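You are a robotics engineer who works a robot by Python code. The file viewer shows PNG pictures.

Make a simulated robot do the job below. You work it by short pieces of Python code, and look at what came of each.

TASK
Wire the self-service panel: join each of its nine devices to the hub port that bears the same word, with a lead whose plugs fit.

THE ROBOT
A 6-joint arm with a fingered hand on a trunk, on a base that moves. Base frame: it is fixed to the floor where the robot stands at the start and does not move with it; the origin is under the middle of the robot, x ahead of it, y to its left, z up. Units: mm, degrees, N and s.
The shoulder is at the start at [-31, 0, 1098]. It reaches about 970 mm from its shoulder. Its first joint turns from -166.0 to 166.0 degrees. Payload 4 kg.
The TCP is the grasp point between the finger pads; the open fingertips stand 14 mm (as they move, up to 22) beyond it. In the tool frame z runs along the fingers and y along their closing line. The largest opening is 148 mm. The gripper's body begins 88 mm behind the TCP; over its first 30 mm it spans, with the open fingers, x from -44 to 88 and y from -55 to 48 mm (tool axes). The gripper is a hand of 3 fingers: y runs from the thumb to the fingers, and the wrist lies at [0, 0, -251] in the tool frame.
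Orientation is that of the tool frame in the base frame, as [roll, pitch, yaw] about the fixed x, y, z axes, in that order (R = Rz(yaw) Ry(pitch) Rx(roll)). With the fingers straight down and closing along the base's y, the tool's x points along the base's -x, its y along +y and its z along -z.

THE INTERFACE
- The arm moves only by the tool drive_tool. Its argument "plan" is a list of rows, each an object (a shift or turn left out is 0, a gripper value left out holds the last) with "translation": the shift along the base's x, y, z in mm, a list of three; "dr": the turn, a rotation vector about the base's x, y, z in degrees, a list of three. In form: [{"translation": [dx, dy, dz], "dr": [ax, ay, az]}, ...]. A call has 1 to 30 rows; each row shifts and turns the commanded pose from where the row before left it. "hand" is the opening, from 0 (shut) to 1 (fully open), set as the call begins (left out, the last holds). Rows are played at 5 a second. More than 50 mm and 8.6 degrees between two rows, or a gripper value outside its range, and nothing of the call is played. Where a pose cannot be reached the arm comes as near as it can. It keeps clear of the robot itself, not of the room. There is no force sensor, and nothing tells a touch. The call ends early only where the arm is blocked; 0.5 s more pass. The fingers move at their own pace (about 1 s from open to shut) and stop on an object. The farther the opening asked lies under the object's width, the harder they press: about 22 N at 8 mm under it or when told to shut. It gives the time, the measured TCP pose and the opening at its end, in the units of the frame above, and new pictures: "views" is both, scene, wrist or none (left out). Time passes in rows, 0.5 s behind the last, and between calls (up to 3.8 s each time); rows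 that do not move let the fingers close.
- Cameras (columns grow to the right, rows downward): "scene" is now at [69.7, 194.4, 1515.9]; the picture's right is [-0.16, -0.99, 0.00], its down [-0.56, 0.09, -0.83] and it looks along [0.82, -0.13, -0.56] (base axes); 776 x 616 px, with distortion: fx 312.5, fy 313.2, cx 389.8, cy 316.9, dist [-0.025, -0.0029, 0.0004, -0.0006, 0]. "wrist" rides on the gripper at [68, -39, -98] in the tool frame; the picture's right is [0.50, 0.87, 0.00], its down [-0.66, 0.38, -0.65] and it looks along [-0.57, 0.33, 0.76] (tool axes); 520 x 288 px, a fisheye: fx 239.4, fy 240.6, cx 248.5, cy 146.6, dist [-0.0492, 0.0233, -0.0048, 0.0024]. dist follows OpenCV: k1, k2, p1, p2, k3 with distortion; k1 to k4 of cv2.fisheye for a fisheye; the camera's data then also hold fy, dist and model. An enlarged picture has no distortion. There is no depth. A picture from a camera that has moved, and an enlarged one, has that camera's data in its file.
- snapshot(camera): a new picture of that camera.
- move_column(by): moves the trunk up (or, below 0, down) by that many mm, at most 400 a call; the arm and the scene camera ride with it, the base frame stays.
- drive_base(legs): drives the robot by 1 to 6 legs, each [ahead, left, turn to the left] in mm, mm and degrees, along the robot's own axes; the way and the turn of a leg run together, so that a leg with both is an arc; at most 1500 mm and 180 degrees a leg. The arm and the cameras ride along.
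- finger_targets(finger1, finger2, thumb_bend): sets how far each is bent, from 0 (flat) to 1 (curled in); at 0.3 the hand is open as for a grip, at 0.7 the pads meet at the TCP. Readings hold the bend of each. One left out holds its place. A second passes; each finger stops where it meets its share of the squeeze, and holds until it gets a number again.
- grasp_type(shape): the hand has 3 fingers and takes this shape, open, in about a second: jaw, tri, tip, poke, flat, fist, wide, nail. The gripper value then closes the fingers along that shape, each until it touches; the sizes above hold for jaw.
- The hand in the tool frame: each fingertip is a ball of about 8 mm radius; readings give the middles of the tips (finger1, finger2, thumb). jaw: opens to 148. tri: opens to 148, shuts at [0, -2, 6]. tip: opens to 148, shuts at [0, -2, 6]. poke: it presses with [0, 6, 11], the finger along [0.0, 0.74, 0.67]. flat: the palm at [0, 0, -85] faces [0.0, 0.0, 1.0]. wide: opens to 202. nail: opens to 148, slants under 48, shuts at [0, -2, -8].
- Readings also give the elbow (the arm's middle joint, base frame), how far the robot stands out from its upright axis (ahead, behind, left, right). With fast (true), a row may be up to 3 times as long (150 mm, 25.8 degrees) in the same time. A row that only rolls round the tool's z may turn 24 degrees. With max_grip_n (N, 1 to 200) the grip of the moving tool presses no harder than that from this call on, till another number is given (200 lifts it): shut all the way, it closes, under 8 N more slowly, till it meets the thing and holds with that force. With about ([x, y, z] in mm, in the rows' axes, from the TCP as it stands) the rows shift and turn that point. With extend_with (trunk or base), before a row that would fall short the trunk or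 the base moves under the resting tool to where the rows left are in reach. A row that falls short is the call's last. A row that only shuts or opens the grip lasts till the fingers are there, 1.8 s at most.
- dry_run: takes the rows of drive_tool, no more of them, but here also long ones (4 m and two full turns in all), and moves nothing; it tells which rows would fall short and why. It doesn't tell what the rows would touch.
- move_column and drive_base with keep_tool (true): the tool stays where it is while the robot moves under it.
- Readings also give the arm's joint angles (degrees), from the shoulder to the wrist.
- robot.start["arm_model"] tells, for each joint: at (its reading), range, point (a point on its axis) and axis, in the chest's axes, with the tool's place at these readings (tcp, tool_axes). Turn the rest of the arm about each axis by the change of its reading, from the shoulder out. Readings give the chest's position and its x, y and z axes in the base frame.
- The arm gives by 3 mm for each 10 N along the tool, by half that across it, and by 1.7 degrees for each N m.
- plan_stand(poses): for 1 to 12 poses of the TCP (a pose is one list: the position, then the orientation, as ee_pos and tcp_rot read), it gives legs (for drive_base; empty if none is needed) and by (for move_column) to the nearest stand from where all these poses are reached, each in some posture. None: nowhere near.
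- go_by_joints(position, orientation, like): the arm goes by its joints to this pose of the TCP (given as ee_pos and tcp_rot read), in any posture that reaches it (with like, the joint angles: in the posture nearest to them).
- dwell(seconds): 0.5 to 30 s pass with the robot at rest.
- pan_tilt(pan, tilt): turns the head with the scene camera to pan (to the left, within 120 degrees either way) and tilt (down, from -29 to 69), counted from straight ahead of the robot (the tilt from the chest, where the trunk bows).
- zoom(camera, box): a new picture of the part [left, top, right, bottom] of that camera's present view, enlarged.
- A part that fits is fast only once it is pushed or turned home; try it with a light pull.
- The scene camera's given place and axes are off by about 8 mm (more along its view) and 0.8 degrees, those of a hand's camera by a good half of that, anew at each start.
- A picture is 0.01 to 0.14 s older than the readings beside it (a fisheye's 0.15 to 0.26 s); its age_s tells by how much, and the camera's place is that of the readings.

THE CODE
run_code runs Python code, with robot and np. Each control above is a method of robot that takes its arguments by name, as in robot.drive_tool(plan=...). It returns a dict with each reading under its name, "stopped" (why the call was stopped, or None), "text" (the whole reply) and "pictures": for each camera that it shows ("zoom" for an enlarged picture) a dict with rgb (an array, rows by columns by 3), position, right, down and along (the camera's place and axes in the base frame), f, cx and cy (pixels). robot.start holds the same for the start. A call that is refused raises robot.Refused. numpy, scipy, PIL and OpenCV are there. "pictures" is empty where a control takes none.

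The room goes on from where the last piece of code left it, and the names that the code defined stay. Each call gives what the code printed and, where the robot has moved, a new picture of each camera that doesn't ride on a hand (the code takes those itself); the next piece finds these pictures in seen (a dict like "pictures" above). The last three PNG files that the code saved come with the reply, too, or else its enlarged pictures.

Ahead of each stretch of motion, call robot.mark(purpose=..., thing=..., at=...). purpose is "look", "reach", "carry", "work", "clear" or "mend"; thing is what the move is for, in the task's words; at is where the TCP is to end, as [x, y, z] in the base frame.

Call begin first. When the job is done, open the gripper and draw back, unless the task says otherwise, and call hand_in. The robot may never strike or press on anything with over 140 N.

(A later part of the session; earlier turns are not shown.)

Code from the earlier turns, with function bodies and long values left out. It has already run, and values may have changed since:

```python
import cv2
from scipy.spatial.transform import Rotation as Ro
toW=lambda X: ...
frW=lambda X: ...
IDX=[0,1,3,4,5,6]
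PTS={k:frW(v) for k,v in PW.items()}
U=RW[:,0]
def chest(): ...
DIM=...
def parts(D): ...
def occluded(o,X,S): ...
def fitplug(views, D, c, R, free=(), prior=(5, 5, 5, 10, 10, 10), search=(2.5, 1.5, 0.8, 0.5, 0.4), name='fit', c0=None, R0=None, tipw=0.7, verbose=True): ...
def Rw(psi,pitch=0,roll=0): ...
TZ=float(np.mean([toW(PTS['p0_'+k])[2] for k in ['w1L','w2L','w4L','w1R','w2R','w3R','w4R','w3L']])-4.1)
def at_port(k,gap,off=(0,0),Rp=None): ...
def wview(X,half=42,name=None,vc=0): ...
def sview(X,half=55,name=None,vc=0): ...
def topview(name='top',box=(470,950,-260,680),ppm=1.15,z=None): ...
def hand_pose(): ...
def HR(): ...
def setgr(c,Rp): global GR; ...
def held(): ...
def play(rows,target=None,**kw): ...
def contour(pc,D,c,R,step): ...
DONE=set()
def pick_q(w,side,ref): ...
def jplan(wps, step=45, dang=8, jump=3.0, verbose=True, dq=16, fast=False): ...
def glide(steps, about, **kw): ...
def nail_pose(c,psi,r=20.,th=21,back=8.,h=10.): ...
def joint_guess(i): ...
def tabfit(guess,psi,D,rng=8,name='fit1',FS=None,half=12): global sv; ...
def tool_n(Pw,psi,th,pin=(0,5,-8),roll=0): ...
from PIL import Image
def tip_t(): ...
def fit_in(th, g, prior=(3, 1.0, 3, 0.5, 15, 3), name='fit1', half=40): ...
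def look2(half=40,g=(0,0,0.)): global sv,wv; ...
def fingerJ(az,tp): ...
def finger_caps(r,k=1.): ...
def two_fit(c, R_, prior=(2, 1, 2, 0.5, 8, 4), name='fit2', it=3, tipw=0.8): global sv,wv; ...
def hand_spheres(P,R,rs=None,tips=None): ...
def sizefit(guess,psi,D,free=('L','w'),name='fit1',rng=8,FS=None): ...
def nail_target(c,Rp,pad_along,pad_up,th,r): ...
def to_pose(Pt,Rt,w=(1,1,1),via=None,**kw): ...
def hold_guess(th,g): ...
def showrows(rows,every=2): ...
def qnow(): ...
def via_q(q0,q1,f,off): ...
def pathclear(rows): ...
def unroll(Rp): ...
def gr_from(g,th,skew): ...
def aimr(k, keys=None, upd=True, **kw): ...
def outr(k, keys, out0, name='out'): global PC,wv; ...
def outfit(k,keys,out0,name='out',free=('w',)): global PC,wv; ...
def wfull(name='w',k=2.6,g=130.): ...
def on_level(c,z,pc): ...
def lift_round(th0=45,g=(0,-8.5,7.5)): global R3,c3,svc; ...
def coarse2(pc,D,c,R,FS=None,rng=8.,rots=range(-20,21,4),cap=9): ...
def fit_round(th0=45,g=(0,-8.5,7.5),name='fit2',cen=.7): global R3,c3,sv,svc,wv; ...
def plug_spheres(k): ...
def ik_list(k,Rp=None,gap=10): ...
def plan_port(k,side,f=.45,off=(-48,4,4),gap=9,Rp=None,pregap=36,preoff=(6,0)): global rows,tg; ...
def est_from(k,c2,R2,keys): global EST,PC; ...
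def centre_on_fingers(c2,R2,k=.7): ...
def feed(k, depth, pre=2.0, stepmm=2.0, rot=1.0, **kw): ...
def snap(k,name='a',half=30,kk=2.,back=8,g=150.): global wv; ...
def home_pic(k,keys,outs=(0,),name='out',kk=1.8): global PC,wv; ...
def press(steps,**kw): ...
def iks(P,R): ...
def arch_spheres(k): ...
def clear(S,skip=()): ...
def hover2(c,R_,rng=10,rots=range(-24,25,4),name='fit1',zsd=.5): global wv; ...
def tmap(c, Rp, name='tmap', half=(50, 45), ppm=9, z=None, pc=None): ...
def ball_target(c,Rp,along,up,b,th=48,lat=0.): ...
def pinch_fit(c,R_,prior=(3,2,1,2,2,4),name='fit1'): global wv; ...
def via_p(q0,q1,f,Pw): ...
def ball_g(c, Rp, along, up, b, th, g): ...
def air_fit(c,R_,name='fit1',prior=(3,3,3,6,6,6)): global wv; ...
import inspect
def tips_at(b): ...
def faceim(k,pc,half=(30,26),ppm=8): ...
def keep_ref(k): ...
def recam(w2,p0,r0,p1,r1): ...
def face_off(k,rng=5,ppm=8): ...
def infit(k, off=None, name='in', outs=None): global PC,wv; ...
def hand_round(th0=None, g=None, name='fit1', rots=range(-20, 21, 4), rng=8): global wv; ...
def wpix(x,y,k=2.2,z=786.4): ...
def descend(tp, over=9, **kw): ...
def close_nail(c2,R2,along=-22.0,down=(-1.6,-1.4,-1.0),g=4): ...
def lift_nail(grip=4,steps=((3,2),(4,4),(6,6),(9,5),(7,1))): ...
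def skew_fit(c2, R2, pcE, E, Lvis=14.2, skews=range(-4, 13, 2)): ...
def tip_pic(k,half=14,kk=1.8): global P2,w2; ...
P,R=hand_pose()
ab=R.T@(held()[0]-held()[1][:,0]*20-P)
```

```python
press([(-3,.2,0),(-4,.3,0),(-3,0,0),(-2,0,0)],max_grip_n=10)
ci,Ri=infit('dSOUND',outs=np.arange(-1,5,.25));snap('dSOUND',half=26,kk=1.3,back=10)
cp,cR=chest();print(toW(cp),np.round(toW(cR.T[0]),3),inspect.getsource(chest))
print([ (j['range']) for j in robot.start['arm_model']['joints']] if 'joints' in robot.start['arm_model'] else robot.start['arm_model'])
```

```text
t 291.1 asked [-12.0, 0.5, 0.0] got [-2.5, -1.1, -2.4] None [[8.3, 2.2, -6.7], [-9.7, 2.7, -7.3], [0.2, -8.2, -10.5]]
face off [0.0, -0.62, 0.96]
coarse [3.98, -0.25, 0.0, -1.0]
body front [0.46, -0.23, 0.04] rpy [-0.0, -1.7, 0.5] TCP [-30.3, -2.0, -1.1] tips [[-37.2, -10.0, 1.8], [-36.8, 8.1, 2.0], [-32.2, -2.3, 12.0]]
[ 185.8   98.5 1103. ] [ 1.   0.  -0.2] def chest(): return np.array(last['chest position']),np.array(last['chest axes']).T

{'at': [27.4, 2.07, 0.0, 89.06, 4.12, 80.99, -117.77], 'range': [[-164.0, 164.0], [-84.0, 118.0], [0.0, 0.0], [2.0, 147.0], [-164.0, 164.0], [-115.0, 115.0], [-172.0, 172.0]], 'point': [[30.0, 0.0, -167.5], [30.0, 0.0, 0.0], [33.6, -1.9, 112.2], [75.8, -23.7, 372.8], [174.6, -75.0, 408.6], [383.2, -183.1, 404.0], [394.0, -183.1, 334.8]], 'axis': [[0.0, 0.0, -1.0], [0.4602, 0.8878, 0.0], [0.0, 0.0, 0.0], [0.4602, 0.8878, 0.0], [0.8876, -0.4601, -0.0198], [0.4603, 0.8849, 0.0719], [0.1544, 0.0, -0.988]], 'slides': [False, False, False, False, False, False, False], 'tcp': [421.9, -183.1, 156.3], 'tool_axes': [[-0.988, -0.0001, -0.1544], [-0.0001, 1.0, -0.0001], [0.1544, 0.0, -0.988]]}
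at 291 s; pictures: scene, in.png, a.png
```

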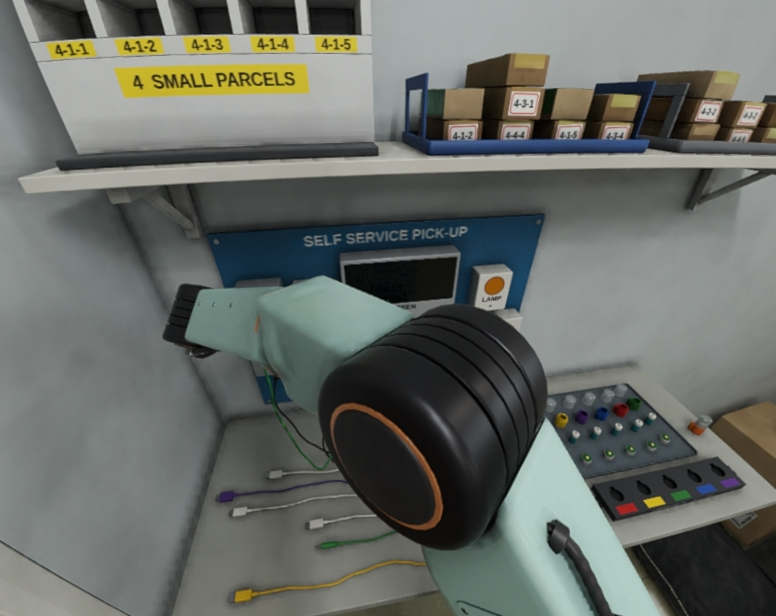

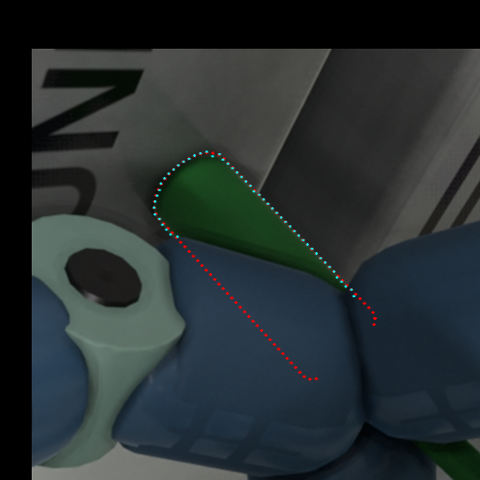

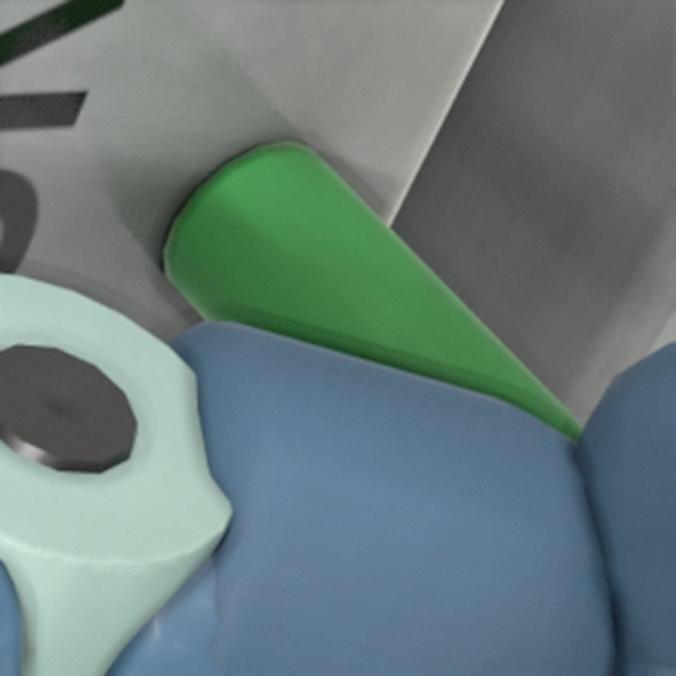

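```python
DONE.add('dSOUND');CUR='usb';DD=DIM['usb'];GR=gr_from((0,-12,6),38,0)
for k in PTS:
    if k[0] in 'hd' and k not in DONE: print(k,ik_list(k,gap=3))
for nm,(u,v,ps) in dict(w2R=(751,-55,-90),pR=(722,51,-90),w3R=(671,14,-90),w4R=(642,-152,-90),g2R=(565,-177,-90),yR=(523,-22,-90),w2L=(753,500,90),pL=(716,603,90),w3L=(678,565,90),w4L=(628,399,90),g2L=(584,375,90),yL=(524,528,90)).items():
    tp=nail_target(frW([u,v,786]),Rw(ps),-25,1.5,20,23);print(nm,iks(*tp),{k:x for k,x in clear(hand_spheres(*tp,rs=(23,23,23))).items() if x<40 and k!='table'})
```

```text
hSCREEN [[-20, 35, 102, -96, 15, -69], [-20, 35, 102, 84, -15, 111]]
hKEYPAD [[-15, 33, 105, -109, 12, -60], [-15, 33, 105, 71, -12, 120]]
hCAMERA [[-10, 32, 107, -125, 10, -47], [-10, 32, 107, 55, -10, 133]]
hREADER []
hLAMP [[6, 31, 109, 152, 8, 25], [6, 31, 109, -28, -8, -155]]
hNET [[11, 32, 107, 128, 9, 44], [11, 32, 107, -52, -9, -136]]
dCAMERA [[-30, 21, 84, -36, 39, -128], [-30, 21, 84, 144, -39, 52]]
dSCREEN [[-8, 11, 98, -15, 26, -160]]
dLAMP [[19, 13, 94, 27, 30, 143], [19, 13, 94, -153, -30, -37]]
dREADER [[-10, 21, 105, -47, 11, -125], [-10, 21, 105, 133, -11, 55]]
dKEYPAD [[6, 20, 107, 31, 8, 145], [6, 20, 107, -149, -8, -35]]
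dNET [[22, 24, 100, 56, 19, 111], [22, 24, 100, -124, -19, -69]]
w2R [[7, 44, 95, -34, 35, -67], [7, 44, 95, 146, -35, 113]] {}
pR [[-5, 42, 101, -37, 36, -53], [-5, 42, 101, 143, -36, 127]] {'arch': 28.2}
w3R [[-1, 37, 113, -45, 29, -47], [-1, 37, 113, 135, -29, 133]] {}
w4R [[20, 38, 113, -50, 21, -62], [20, 38, 113, 130, -21, 118]] {'tray': 19.6}
g2R [[28, 35, 125, -76, 14, -41], [28, 35, 125, 104, -14, 139]] {'tray': 24.2}
yR [[5, 30, 140, -92, 19, -2]] {}
w2L [[-28, 54, 74, 23, 37, 101], [-28, 54, 74, -157, -37, -79]] {'plugs': 37.2, 'arch': -4.9}
pL [[-38, 59, 64, 17, 38, 116], [-38, 59, 64, -163, -38, -64]] {'lwall': 24.8, 'arch': 21.5}
w3L [[-37, 52, 81, 22, 29, 109], [-37, 52, 81, -158, -29, -71]] {}
w4L [[-25, 39, 112, 49, 19, 68], [-25, 39, 112, -131, -19, -112]] {}
g2L [[-24, 35, 122, 68, 16, 49], [-24, 35, 122, -112, -16, -131]] {}
yL [[-45, 40, 113, 52, 10, 85], [-45, 40, 113, -128, -10, -95]] {}
at 291 s; pictures: none, as the robot has not moved
```

```python
CUR='hdmi';DD=DIM['hdmi'];RS=(17,17,17)
cq=frW([721,52,786.8]);Rq=Rw(-90)
hv=nail_target(cq,Rq,-25,24,21,23);q0=qnow();q1=pick_q(hv,-1,q0)
rows=jplan([via_p(q0,q1,.02,(838,463,1136)),via_p(q0,q1,.16,(790,405,1160)),via_p(q0,q1,.45,(725,250,1090)),via_p(q0,q1,.78,(705,95,930)),(*hv,-1)],dq=20)
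robot.mark(purpose='clear',thing='green plug in the SOUND device',at=frW([790,405,1160]).round().tolist())
play(rows[:3],hand=.12)
robot.mark(purpose='reach',thing='purple lead, right plug (for hub SCREEN)',at=hv[0].round().tolist())
play(rows[3:],hv,hand=.2);RS=(23,23,23)
topview('top',box=(520,950,-250,620),ppm=1.4);wfull(k=2.2)
```

```text
rows 16 max 44 7.8 clear {'up': 5.5, 'table': 24.0, 'plugs': 1.4, 'arch': 20.0} q [[-40, 30, 73, 126, -45, 74], [-41, 26, 77, 127, -45, 75], [-40, 15, 90, 129, -44, 83], [-29, 4, 111, 134, -42, 98], [-10, 20, 113, 140, -40, 115], [-5, 39, 102, 143, -38, 127]]
path [[857, 463, 1118], [816, 438, 1156], [768, 369, 1145], [735, 295, 1109], [727, 225, 1075], [726, 160, 1015], [711, 105, 948], [701, 70, 869], [721, 63, 807]]
dry: every row is in reach
t 292.3 at [ 784.8  407.8 1160.1] q [-40.  14.  90. 129. -44.  84.] bend [0.71, 0.71, 0.58]
t 295.3 at [716.7  66.  807.5] err [-4.3  2.6  0. ] [-0.2, -0.2, -0.43] q [ -6.  39. 102. 143. -39. 128.] bend [0.67, 0.67, 0.56]
at 295 s; pictures: scene, top.png, w.png
```

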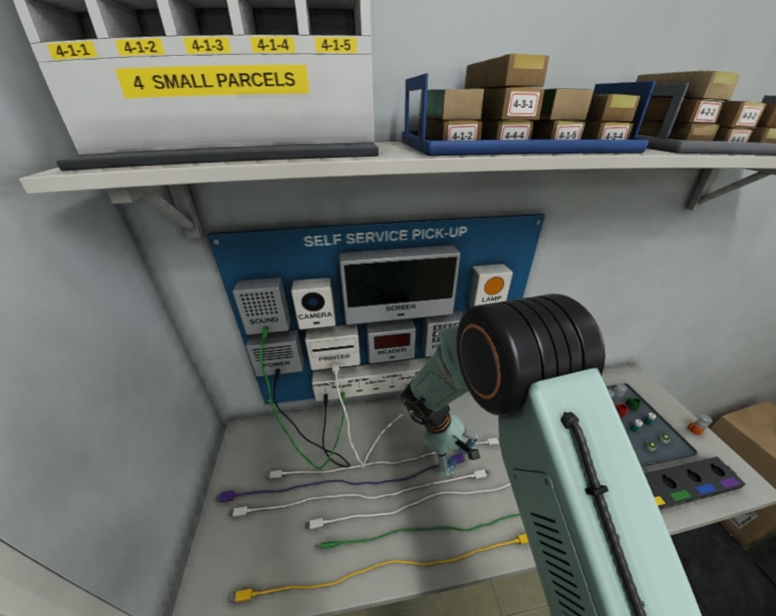

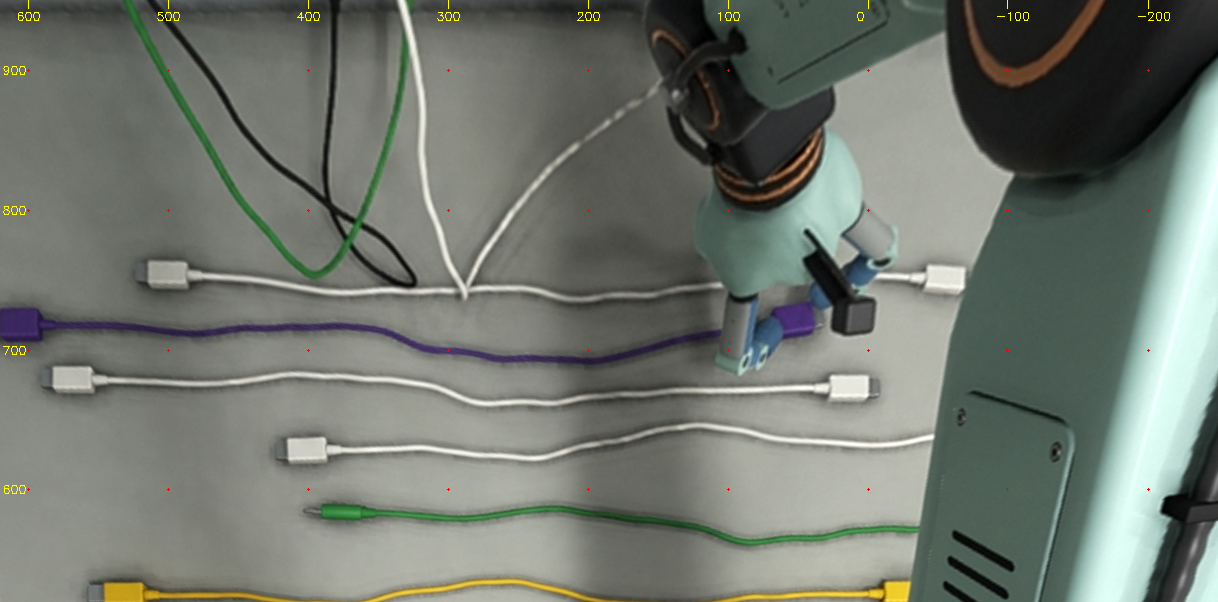

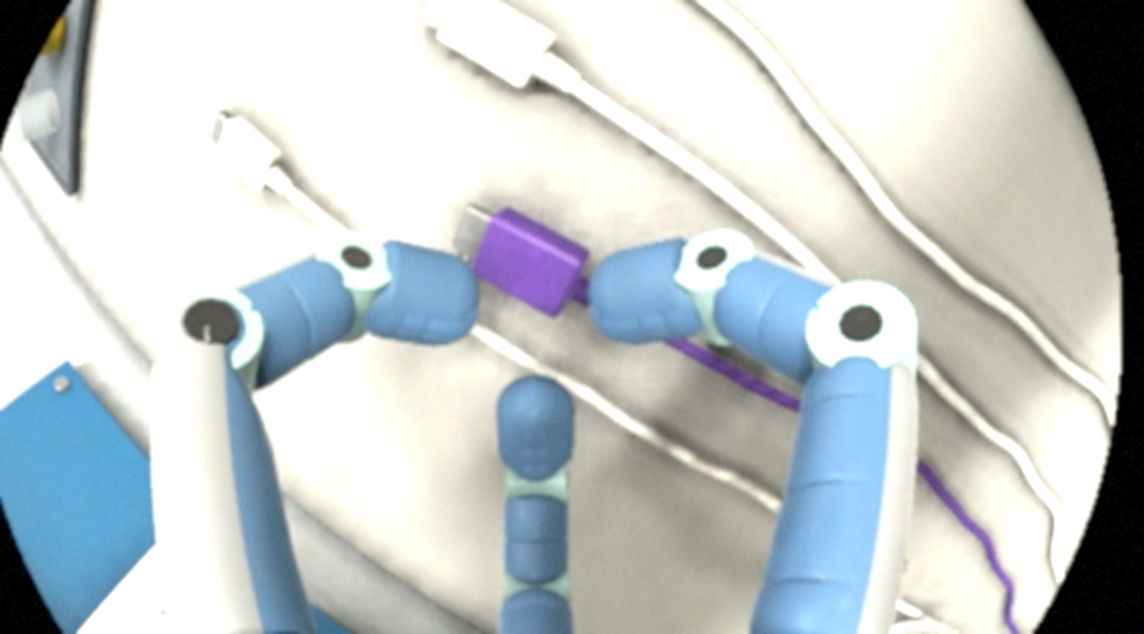

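```python
wv=wview(cq,36);a=np.clip(255*(wv['rgb']/150.)**.7,0,255).astype(np.uint8)
s1=sview(cq,14);s2=sview(frW([716,603,784]),14)
im=[cv2.resize(np.clip(255*(x['rgb']/g)**.7,0,255).astype(np.uint8),(620,620),interpolation=cv2.INTER_CUBIC) for x,g in ((wv,170.),(s1,200.),(s2,200.))]
Image.fromarray(np.hstack(im)).save('a.png')
D1=dict(DIM['hdmi']);FS=finger_caps(HR(),.95);wv=wview(cq,45)
c1,R1=coarse2(wv,D1,cq,Rw(-80),FS,rng=8,rots=range(-15,16,3));c1=on_level(c1,786.4,wv)
c2,R2,D2=fitplug([(wv,FS)],D1,c1,Rw(-80),prior=(5,5,.3,.3,.3,6),search=(2,1.5,1,.7,.5,.4),name='fit1',tipw=.6,free=('L','w','t','wt','tt','rho'))
```

```text
fit c [717.45, 54.98, 786.39] rpy [0.0, -0.1, -81.8] {'L': 27.36, 'w': 19.61, 't': 10.42, 'wt': 13.63, 'tt': 5.32, 'rho': 2.1} n [136] sd [0.17, 0.07, 0.3, 0.28, 0.3, 0.24]
at 295 s; pictures: a.png, fit1.png
```

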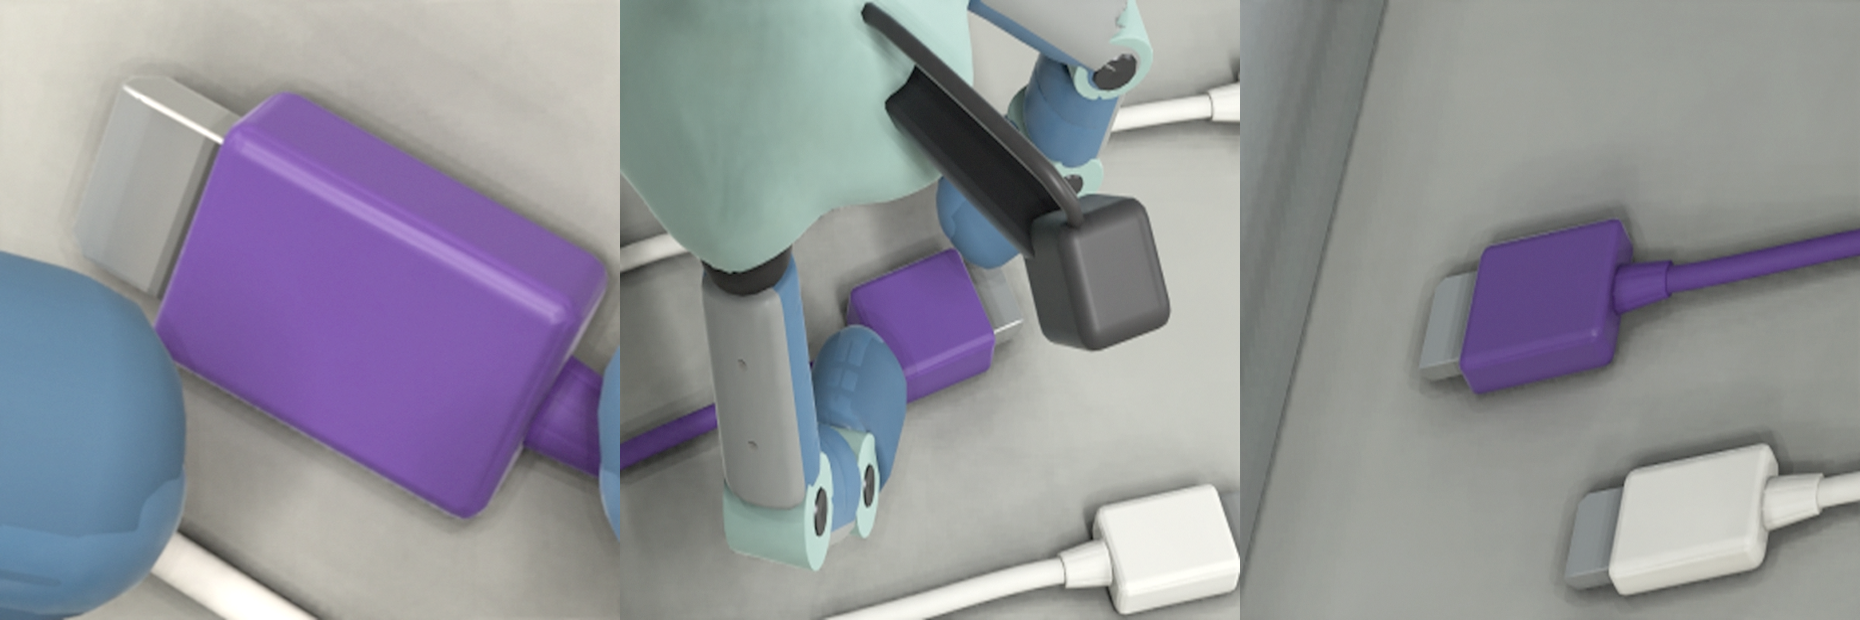

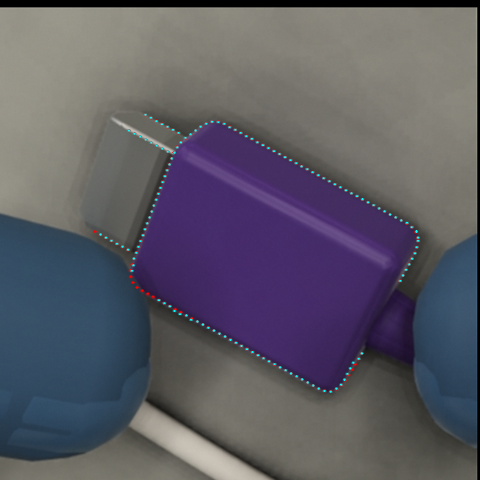

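```python
for nm,g,ty,fr in (('w3L',(678,566),'usb',('L','w','t')),('w4L',(628,400),'usb',('L','w','t')),('pL',(717,604),'hdmi',('L','w','t')),('yL',(524,529),'net',('L','w','t')),('g2L',(584,376),'jack',('L','w'))):
    D=dict(DIM[ty]);
    if ty=='hdmi': D.update(w=20,t=10.5,rho=2.1,tt=5,rt=.1,cut=2)
    print(nm,end=' ');sizefit(g,90,D,free=fr,name='f_'+nm)
Image.fromarray(np.hstack([np.array(Image.open('f_%s.png'%n)) for n in ('w4L','pL','yL','g2L')])).save('a.png')
import os
for n in ('w3L','w4L','pL','yL','g2L'): os.remove('f_%s.png'%n)
```

```text
w3L fit c [678.16, 566.62, 783.42] rpy [-0.0, -0.0, 89.4] {'L': 28.0, 'w': 16.14, 't': 8.86} n [148] sd [0.04, 0.05, 0.05, 0.29, 0.11, 0.25]
w4L fit c [627.67, 400.15, 783.42] rpy [-0.0, -0.0, 91.7] {'L': 27.85, 'w': 16.32, 't': 8.28} n [145] sd [0.04, 0.04, 0.05, 0.29, 0.11, 0.23]
pL fit c [716.58, 603.78, 784.17] rpy [-0.0, -0.0, 90.8] {'L': 28.02, 'w': 20.05, 't': 10.46} n [166] sd [0.05, 0.06, 0.05, 0.29, 0.11, 0.29]
yL fit c [525.23, 529.01, 785.92] rpy [0.0, -0.1, 90.2] {'L': 27.57, 'w': 16.79, 't': 11.82} n [179] sd [0.03, 0.05, 0.05, 0.29, 0.11, 0.18]
g2L fit c [583.57, 375.71, 783.99] rpy [0.0, -0.0, 88.0] {'L': 27.59, 'w': 10.12} n [132] sd [0.04, 0.08, 0.05, 0.29, 0.11, 0.2]
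at 295 s; pictures: a.png
```

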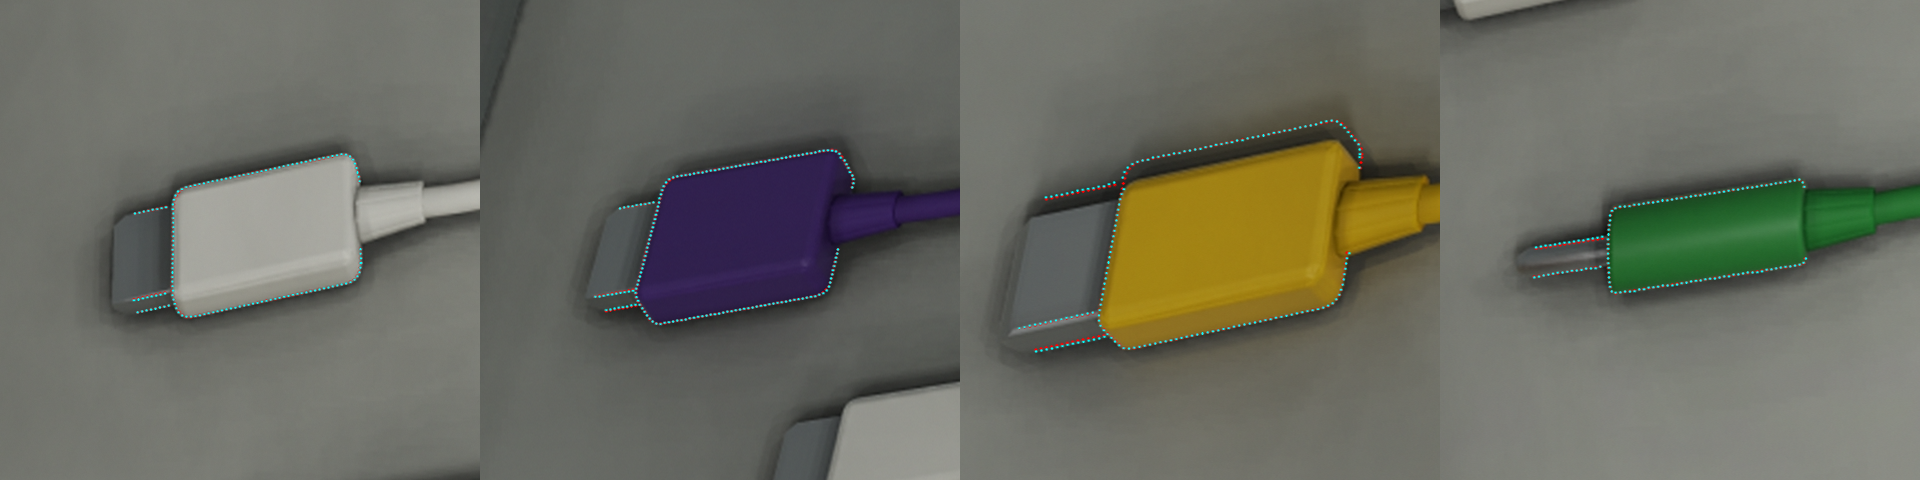

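```python
DIM['hdmi'].update(L=28,w=20,t=10.5,rho=2.1,Lt=9.,wt=14,tt=5.,rt=.1,cut=2.);DD=DIM['hdmi']
c2,R2=hover2(frW([718,55,784.15]),Rw(-82),rng=4,rots=range(-4,5,2),zsd=1.5);cl=on_level(c2,784.15,wv);tmap(cl,R2,half=(60,50),ppm=8)
```

```text
fit c [718.9, 54.8, 783.89] rpy [0.1, -0.2, -81.8] {} n [144] sd [0.13, 0.06, 0.23, 0.43, 0.47, 0.28]
tips in plug [[-26.0, -17.5, 28.1], [-21.3, 21.0, 27.2]] seen - expected [0.9, -0.2, -0.3]
at 295 s; pictures: fit1.png, tmap.png
```

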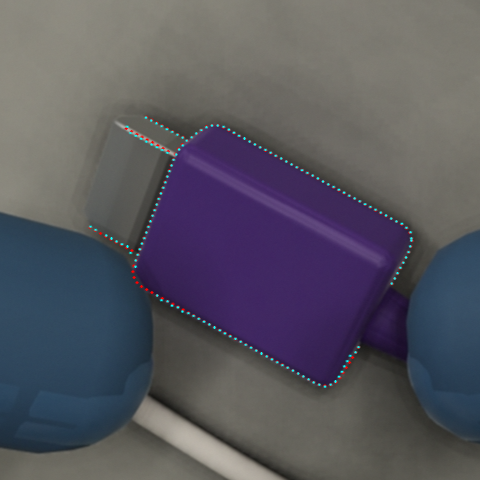

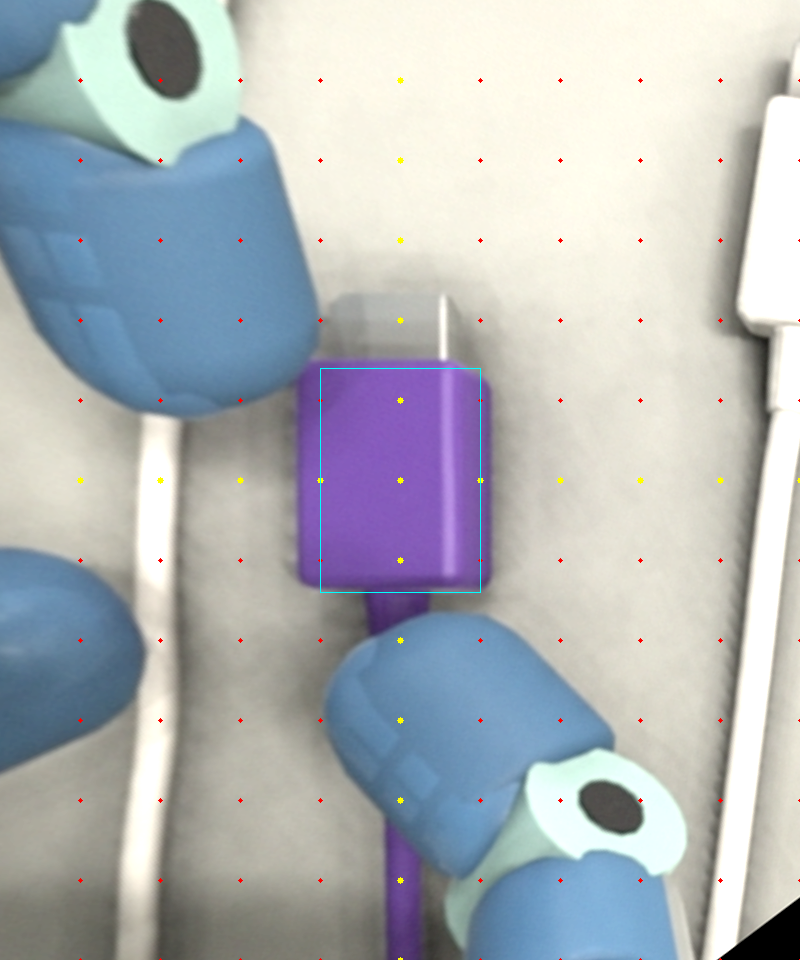

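```python
tp=nail_target(cl-R2[:,1]*2.5,R2,-26.8,TZ+8.6-784.15,23,20.5);robot.mark(purpose='reach',thing='purple lead, right plug (for hub SCREEN)',at=tp[0].round().tolist())
descend(tp,over=9,hand=.17);print(tip_t().tolist());c2,R2=hover2(cl,R2,rng=4,rots=range(-6,7,3),zsd=1.5);look2(40,(0,-5,0))
```

```text
t 296.4 at [715.4, 68.9, 784.9] left [-1.1, -0.4, -0.8] None
[[18.8, 10.3, -8.3], [-18.6, 10.0, -8.1], [0.1, -20.3, -8.2]]
fit c [719.42, 54.87, 782.88] rpy [0.1, -0.2, -81.7] {} n [99] sd [0.15, 0.06, 0.24, 0.47, 0.47, 0.34]
tips in plug [[-27.1, -20.8, 5.9], [-26.9, 16.6, 5.6]] seen - expected [0.7, 0.0, -1.3]
at 296 s; pictures: scene, fit1.png, two.png
```

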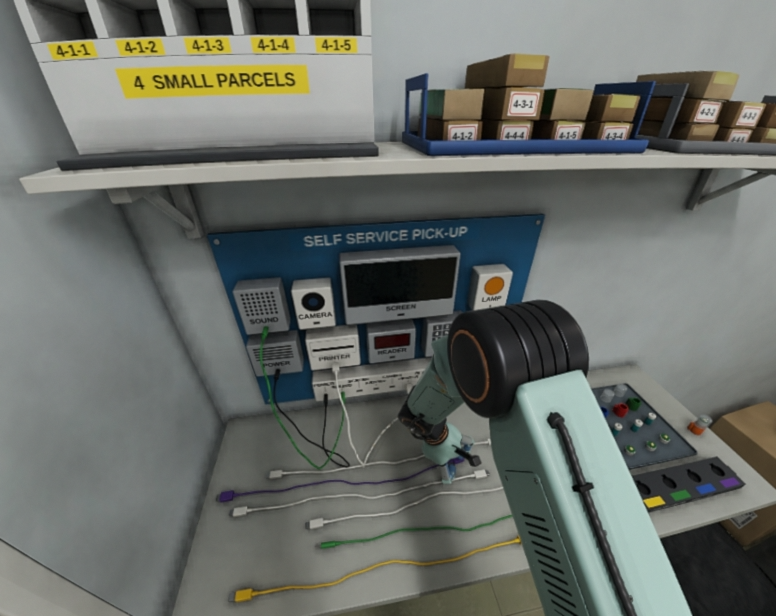

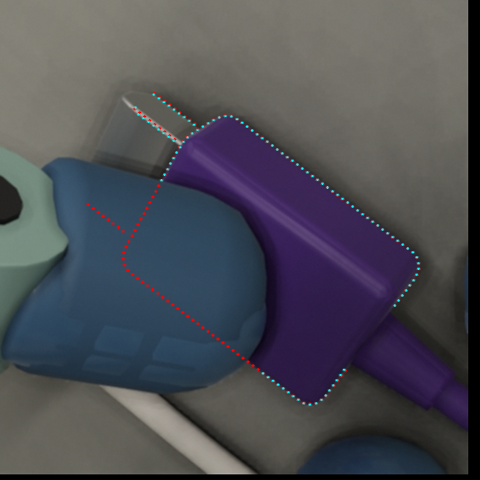

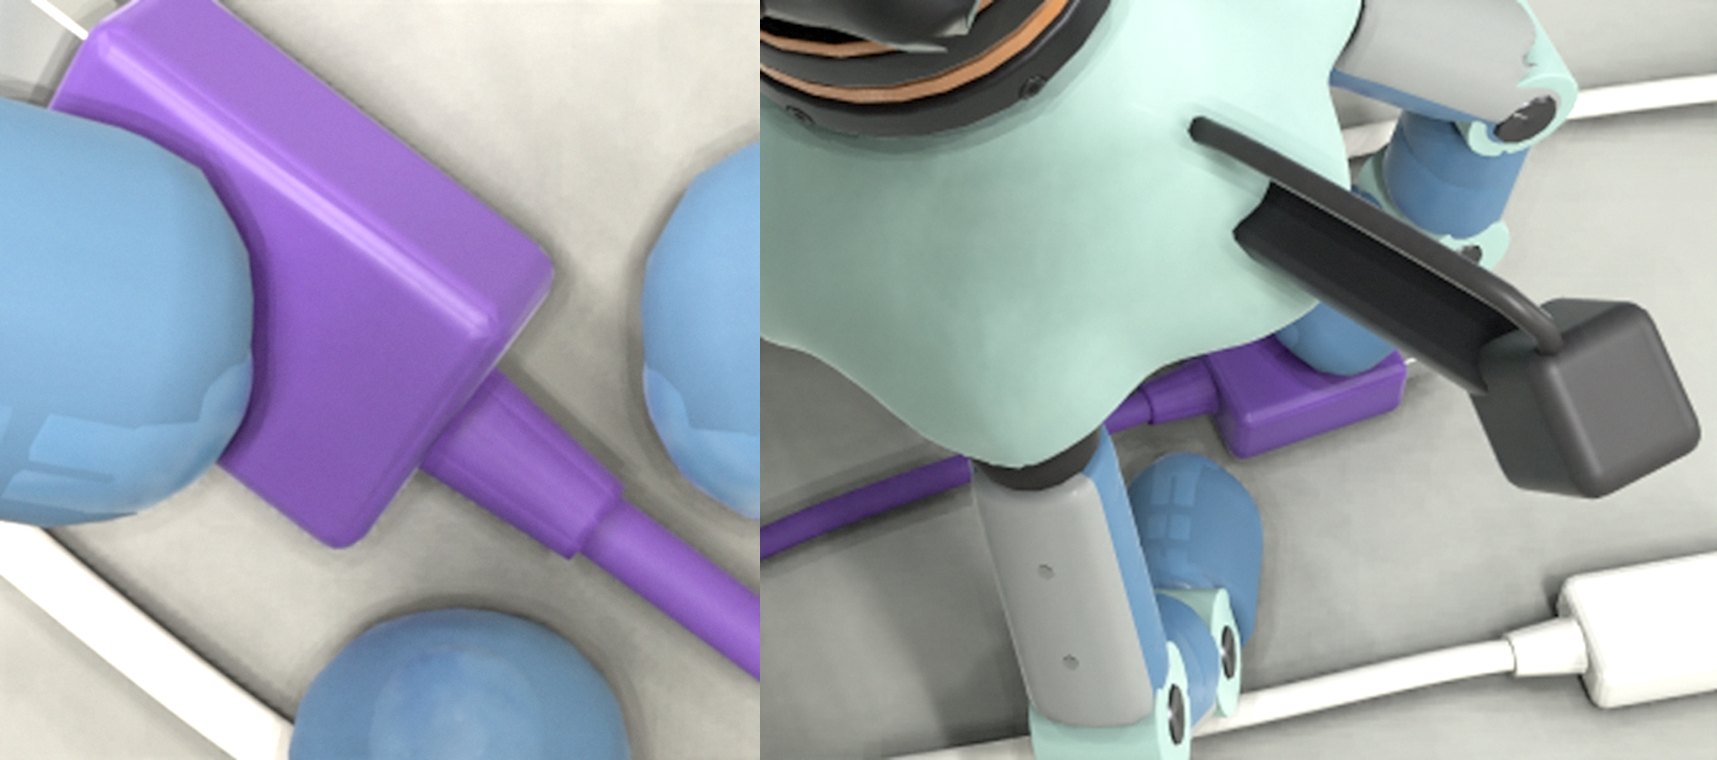

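```python
close_nail(c2,R2,-26.8,down=(-2.2,-1.8,-1.2))
c2,R2=pinch_fit(c2,R2);look2(36,(0,-5,0))
```

```text
t 297.8 None [0.73, 0.74, 0.58]
[[9.9, 6.5, -8.3], [-8.2, 5.0, -10.1], [0.0, -16.0, -11.0]] [717.5  69.1 783.3]
fit c [719.88, 54.28, 783.35] rpy [-0.4, -0.1, -81.4] {} n [89] sd [0.27, 0.12, 0.47, 1.05, 1.47, 0.64]
tips in plug [[-24.2, -10.1, 5.0], [-23.5, 8.0, 7.5]] th_eff 22.7 skew -0.0
at 298 s; pictures: scene, fit1.png, two.png
```

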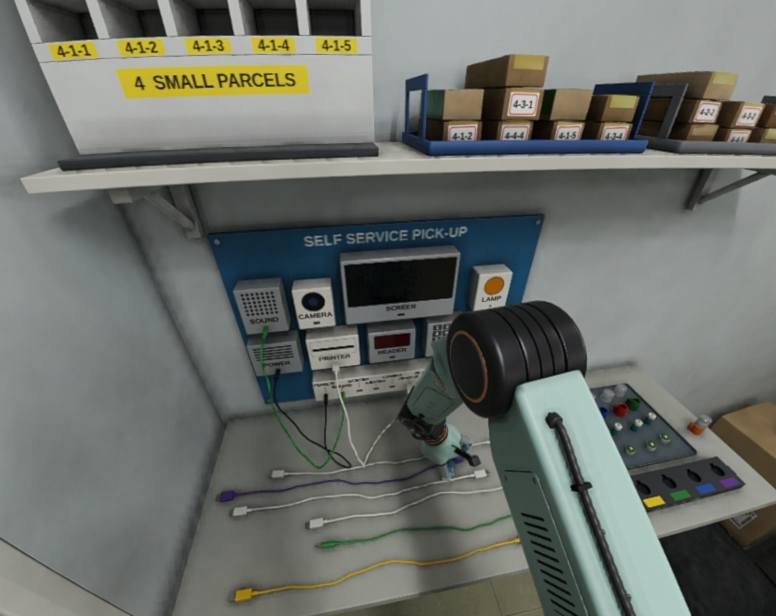

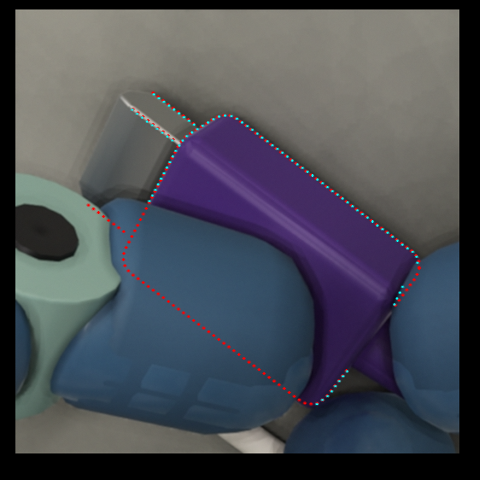

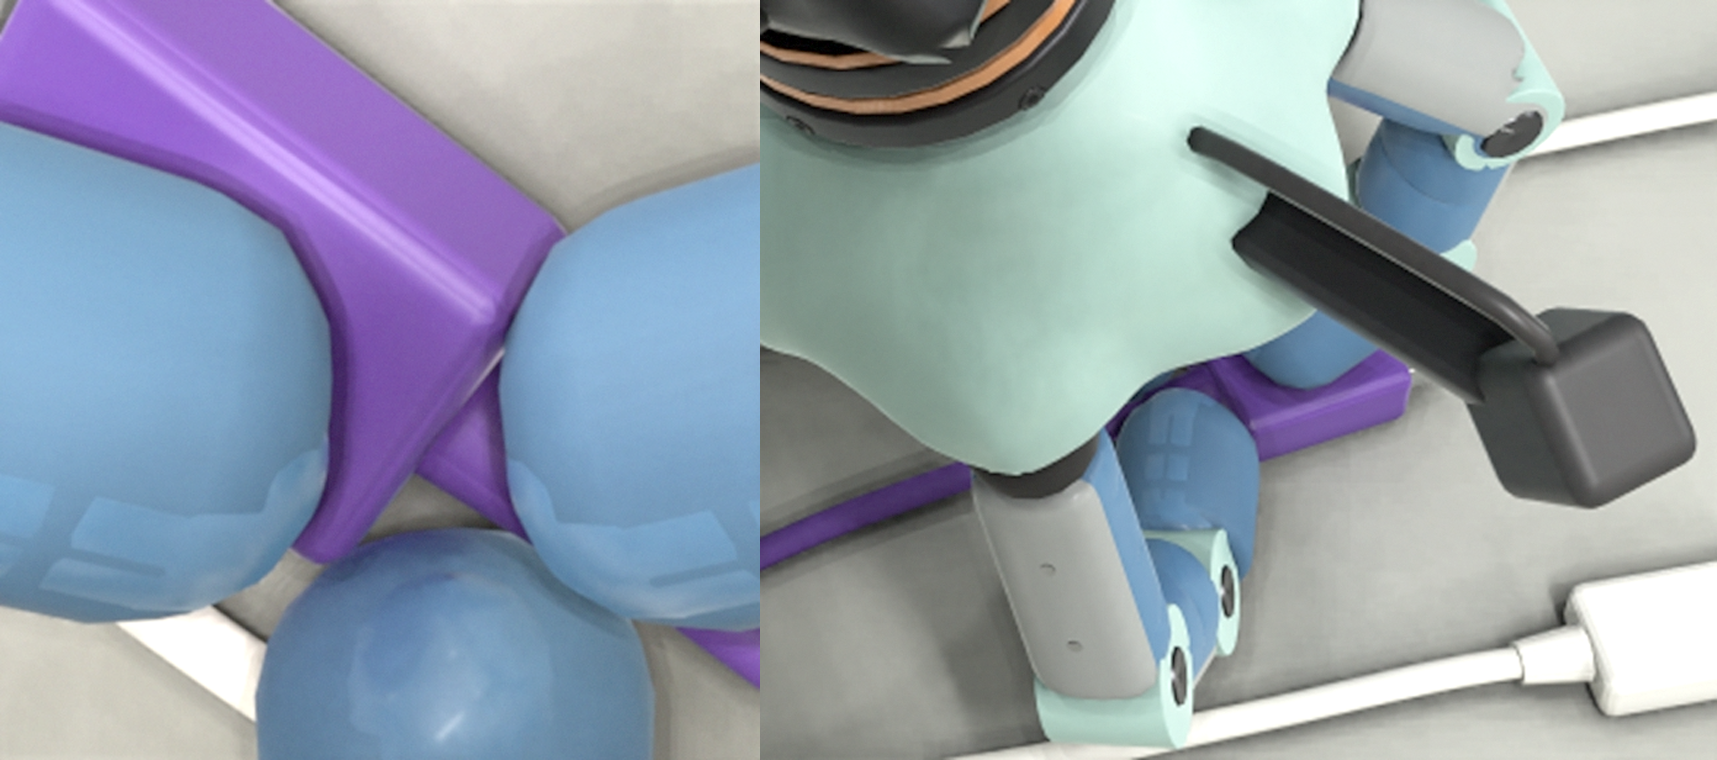

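```python
robot.mark(purpose='carry',thing='purple lead, right plug to hub SCREEN',at=(PTS['hSCREEN']-U*40).round().tolist())
lift_nail();c,R_=hold_guess(30,(0,-14,6))
wfull(k=2.2);look2(40,(0,-10,5))
```

```text
299.2 [[8.8, 4.0, -8.8], [-8.8, 3.0, -8.9], [0.6, -13.5, -9.5]] [716.2  71.4 811. ]
at 299 s; pictures: scene, w.png, two.png
```

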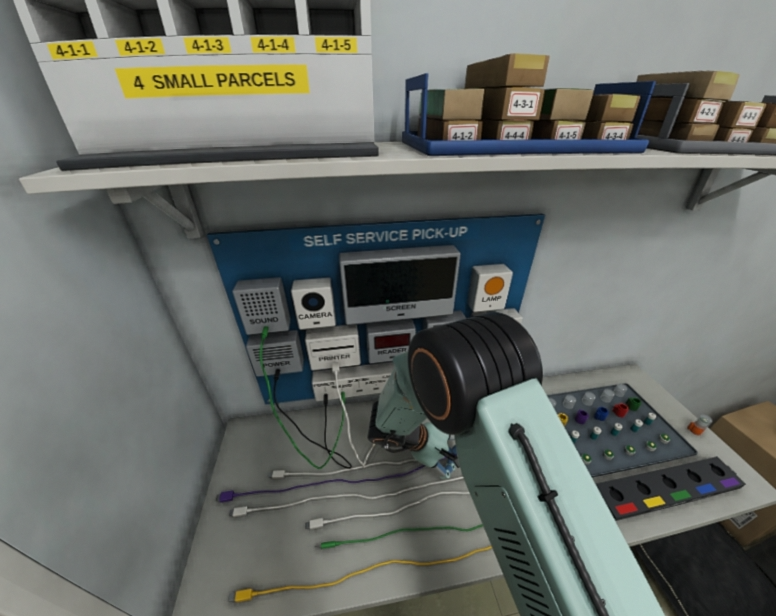

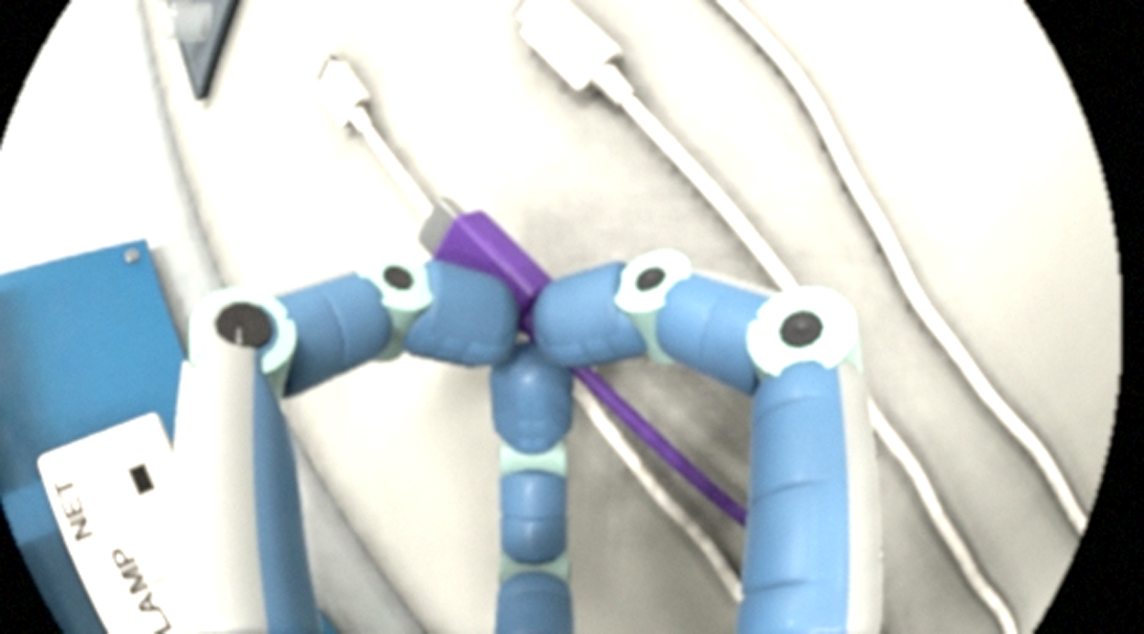

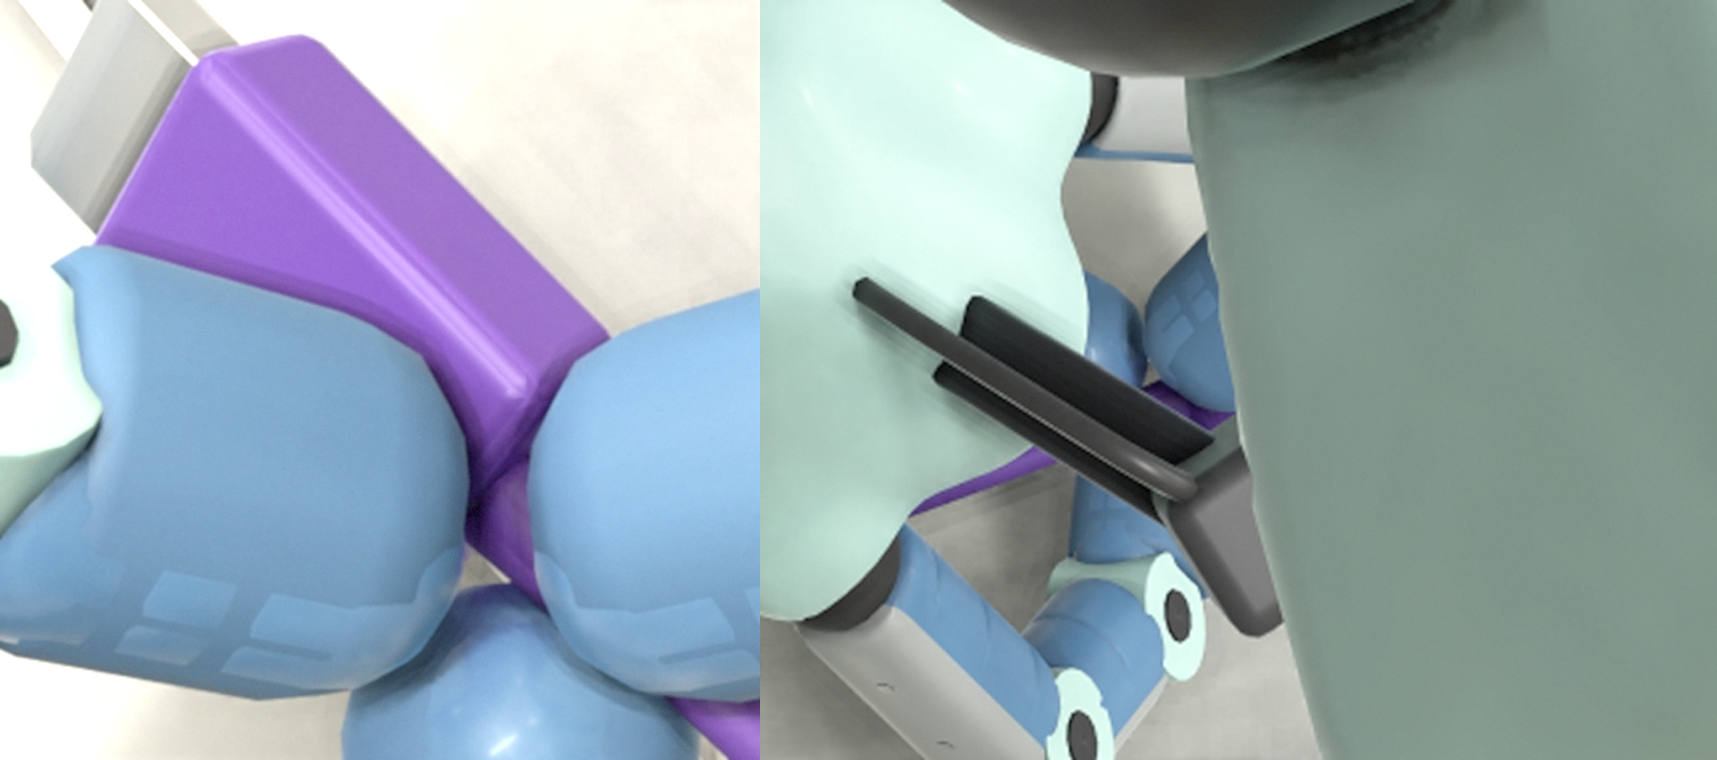

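```python
def edge_score(pc,D,c,R,FS,cap=6):
    im=cv2.GaussianBlur(np.sqrt(pc['rgb'].astype(np.float32)+3)*14,(0,0),.9);gx=cv2.Sobel(im,-1,1,0)/8;gy=cv2.Sobel(im,-1,0,1)/8;H,W=im.shape[:2]
    K=contour(pc,D,c,R,3);PP=parts(D);X=np.array([PP[int(k[0])][int(k[1])]*(1-k[3])+PP[int(k[0])][int(k[2])]*k[3] for k in K])@R.T+c;K=K[~occluded(pc['position'],X,FS)]
    x=np.clip(K[:,6].round().astype(int),0,W-1);y=np.clip(K[:,7].round().astype(int),0,H-1);return float(np.minimum(np.linalg.norm(gx[y,x]*K[:,4:5]+gy[y,x]*K[:,5:6],axis=1),cap).mean())
def hand_flat(th0=None,g=None,name='fit1',rng=6,rolls=(-10,0,10),rots=range(-15,16,3),boot=-22.):
    # a flat plug in the nail grip; its boot lies between the two fingers
    global wv
    c,R_=held() if th0 is None else hold_guess(th0,g);wv=wview(c+R_[:,0]*6,42);FS=finger_caps(HR(),.9);P,R=hand_pose();o=wv['position'];best=(-1,)
    for ro in rolls:
        c1,R1=coarse2(wv,DD,c,R_@Ro.from_euler('x',ro,degrees=True).as_matrix(),FS,rng=rng,rots=rots)
        c2,R2,_=fitplug([(wv,FS)],DD,c1,R1,prior=(3,3,3,8,8,6),search=(1.5,1,.7,.5,.4),name=None,tipw=1,verbose=False);s=edge_score(wv,DD,c2,R2,FS)
        if s>best[0]: best=(s,c2,R2)
    c2,R2,_=fitplug([(wv,FS)],DD,best[1],best[2],prior=(3,3,3,8,8,6),search=(.5,.4),name=name,tipw=1)
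    d=R.T@R2[:,0];print('score',round(best[0],2),'in tool',(R.T@(c2-P)).round(2).tolist(),'th_eff',round(float(np.degrees(np.arctan2(d[2],-d[1]))),1),'skew',round(float(np.degrees(np.arcsin(d[0]))),1),'roll',round(float(np.degrees(np.arcsin(R2[:,2]@R[:,0]))),1),'tips in plug',np.round((tip_t()@R.T+P-c2)@R2,1).tolist());setgr(c2,R2);return c2,R2
c2,R2=hand_flat(36,(0,-15,8));RS=(9,9,12)
for gap in (36,9,-9):
    P,R=at_port('hSCREEN',gap);print(gap,toW(P),iks(P,R),clear(hand_spheres(P,R)))
print(np.round(qnow()[IDX]))
```

```text
fit c [719.49, 53.95, 811.54] rpy [-1.7, -7.4, -84.4] {} n [89] sd [0.53, 0.56, 0.82, 1.03, 0.8, 0.7]
score 5.25 in tool [-1.01, -13.31, 10.88] th_eff 33.6 skew 2.7 roll -1.9 tips in plug [[-24.8, -11.2, 6.4], [-24.9, 6.4, 7.7], [-11.0, -2.7, 17.0]]
36 [812.2 277.6 890.5] [[-19, 30, 107, -87, 10, -79], [-19, 30, 107, 93, -10, 101]] {'hub': 44.9, 'low': 46.6, 'up': 120.9, 'wall': 92.2, 'shelf': 293.0, 'table': 105.0, 'lwall': 338.6, 'tray': 427.2, 'plugs': 27.5, 'arch': 4.7}
9 [839.2 277.6 890.5] [[-18, 33, 102, -70, 10, -97], [-18, 33, 102, 110, -10, 83]] {'hub': 18.2, 'low': 21.9, 'up': 103.7, 'wall': 65.2, 'shelf': 288.9, 'table': 105.0, 'lwall': 338.6, 'tray': 427.2, 'plugs': 13.5, 'arch': 9.1}
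-9 [857.2 277.6 890.5] [[-17, 35, 98, -59, 11, -109], [-17, 35, 98, 121, -11, 71]] {'hub': 0.2, 'low': 9.1, 'up': 94.4, 'wall': 47.2, 'shelf': 287.4, 'table': 105.0, 'lwall': 338.6, 'tray': 427.2, 'plugs': 10.0, 'arch': 12.9}
[-14.  43. 103. 119. -51. 148.]
at 299 s; pictures: fit1.png
```

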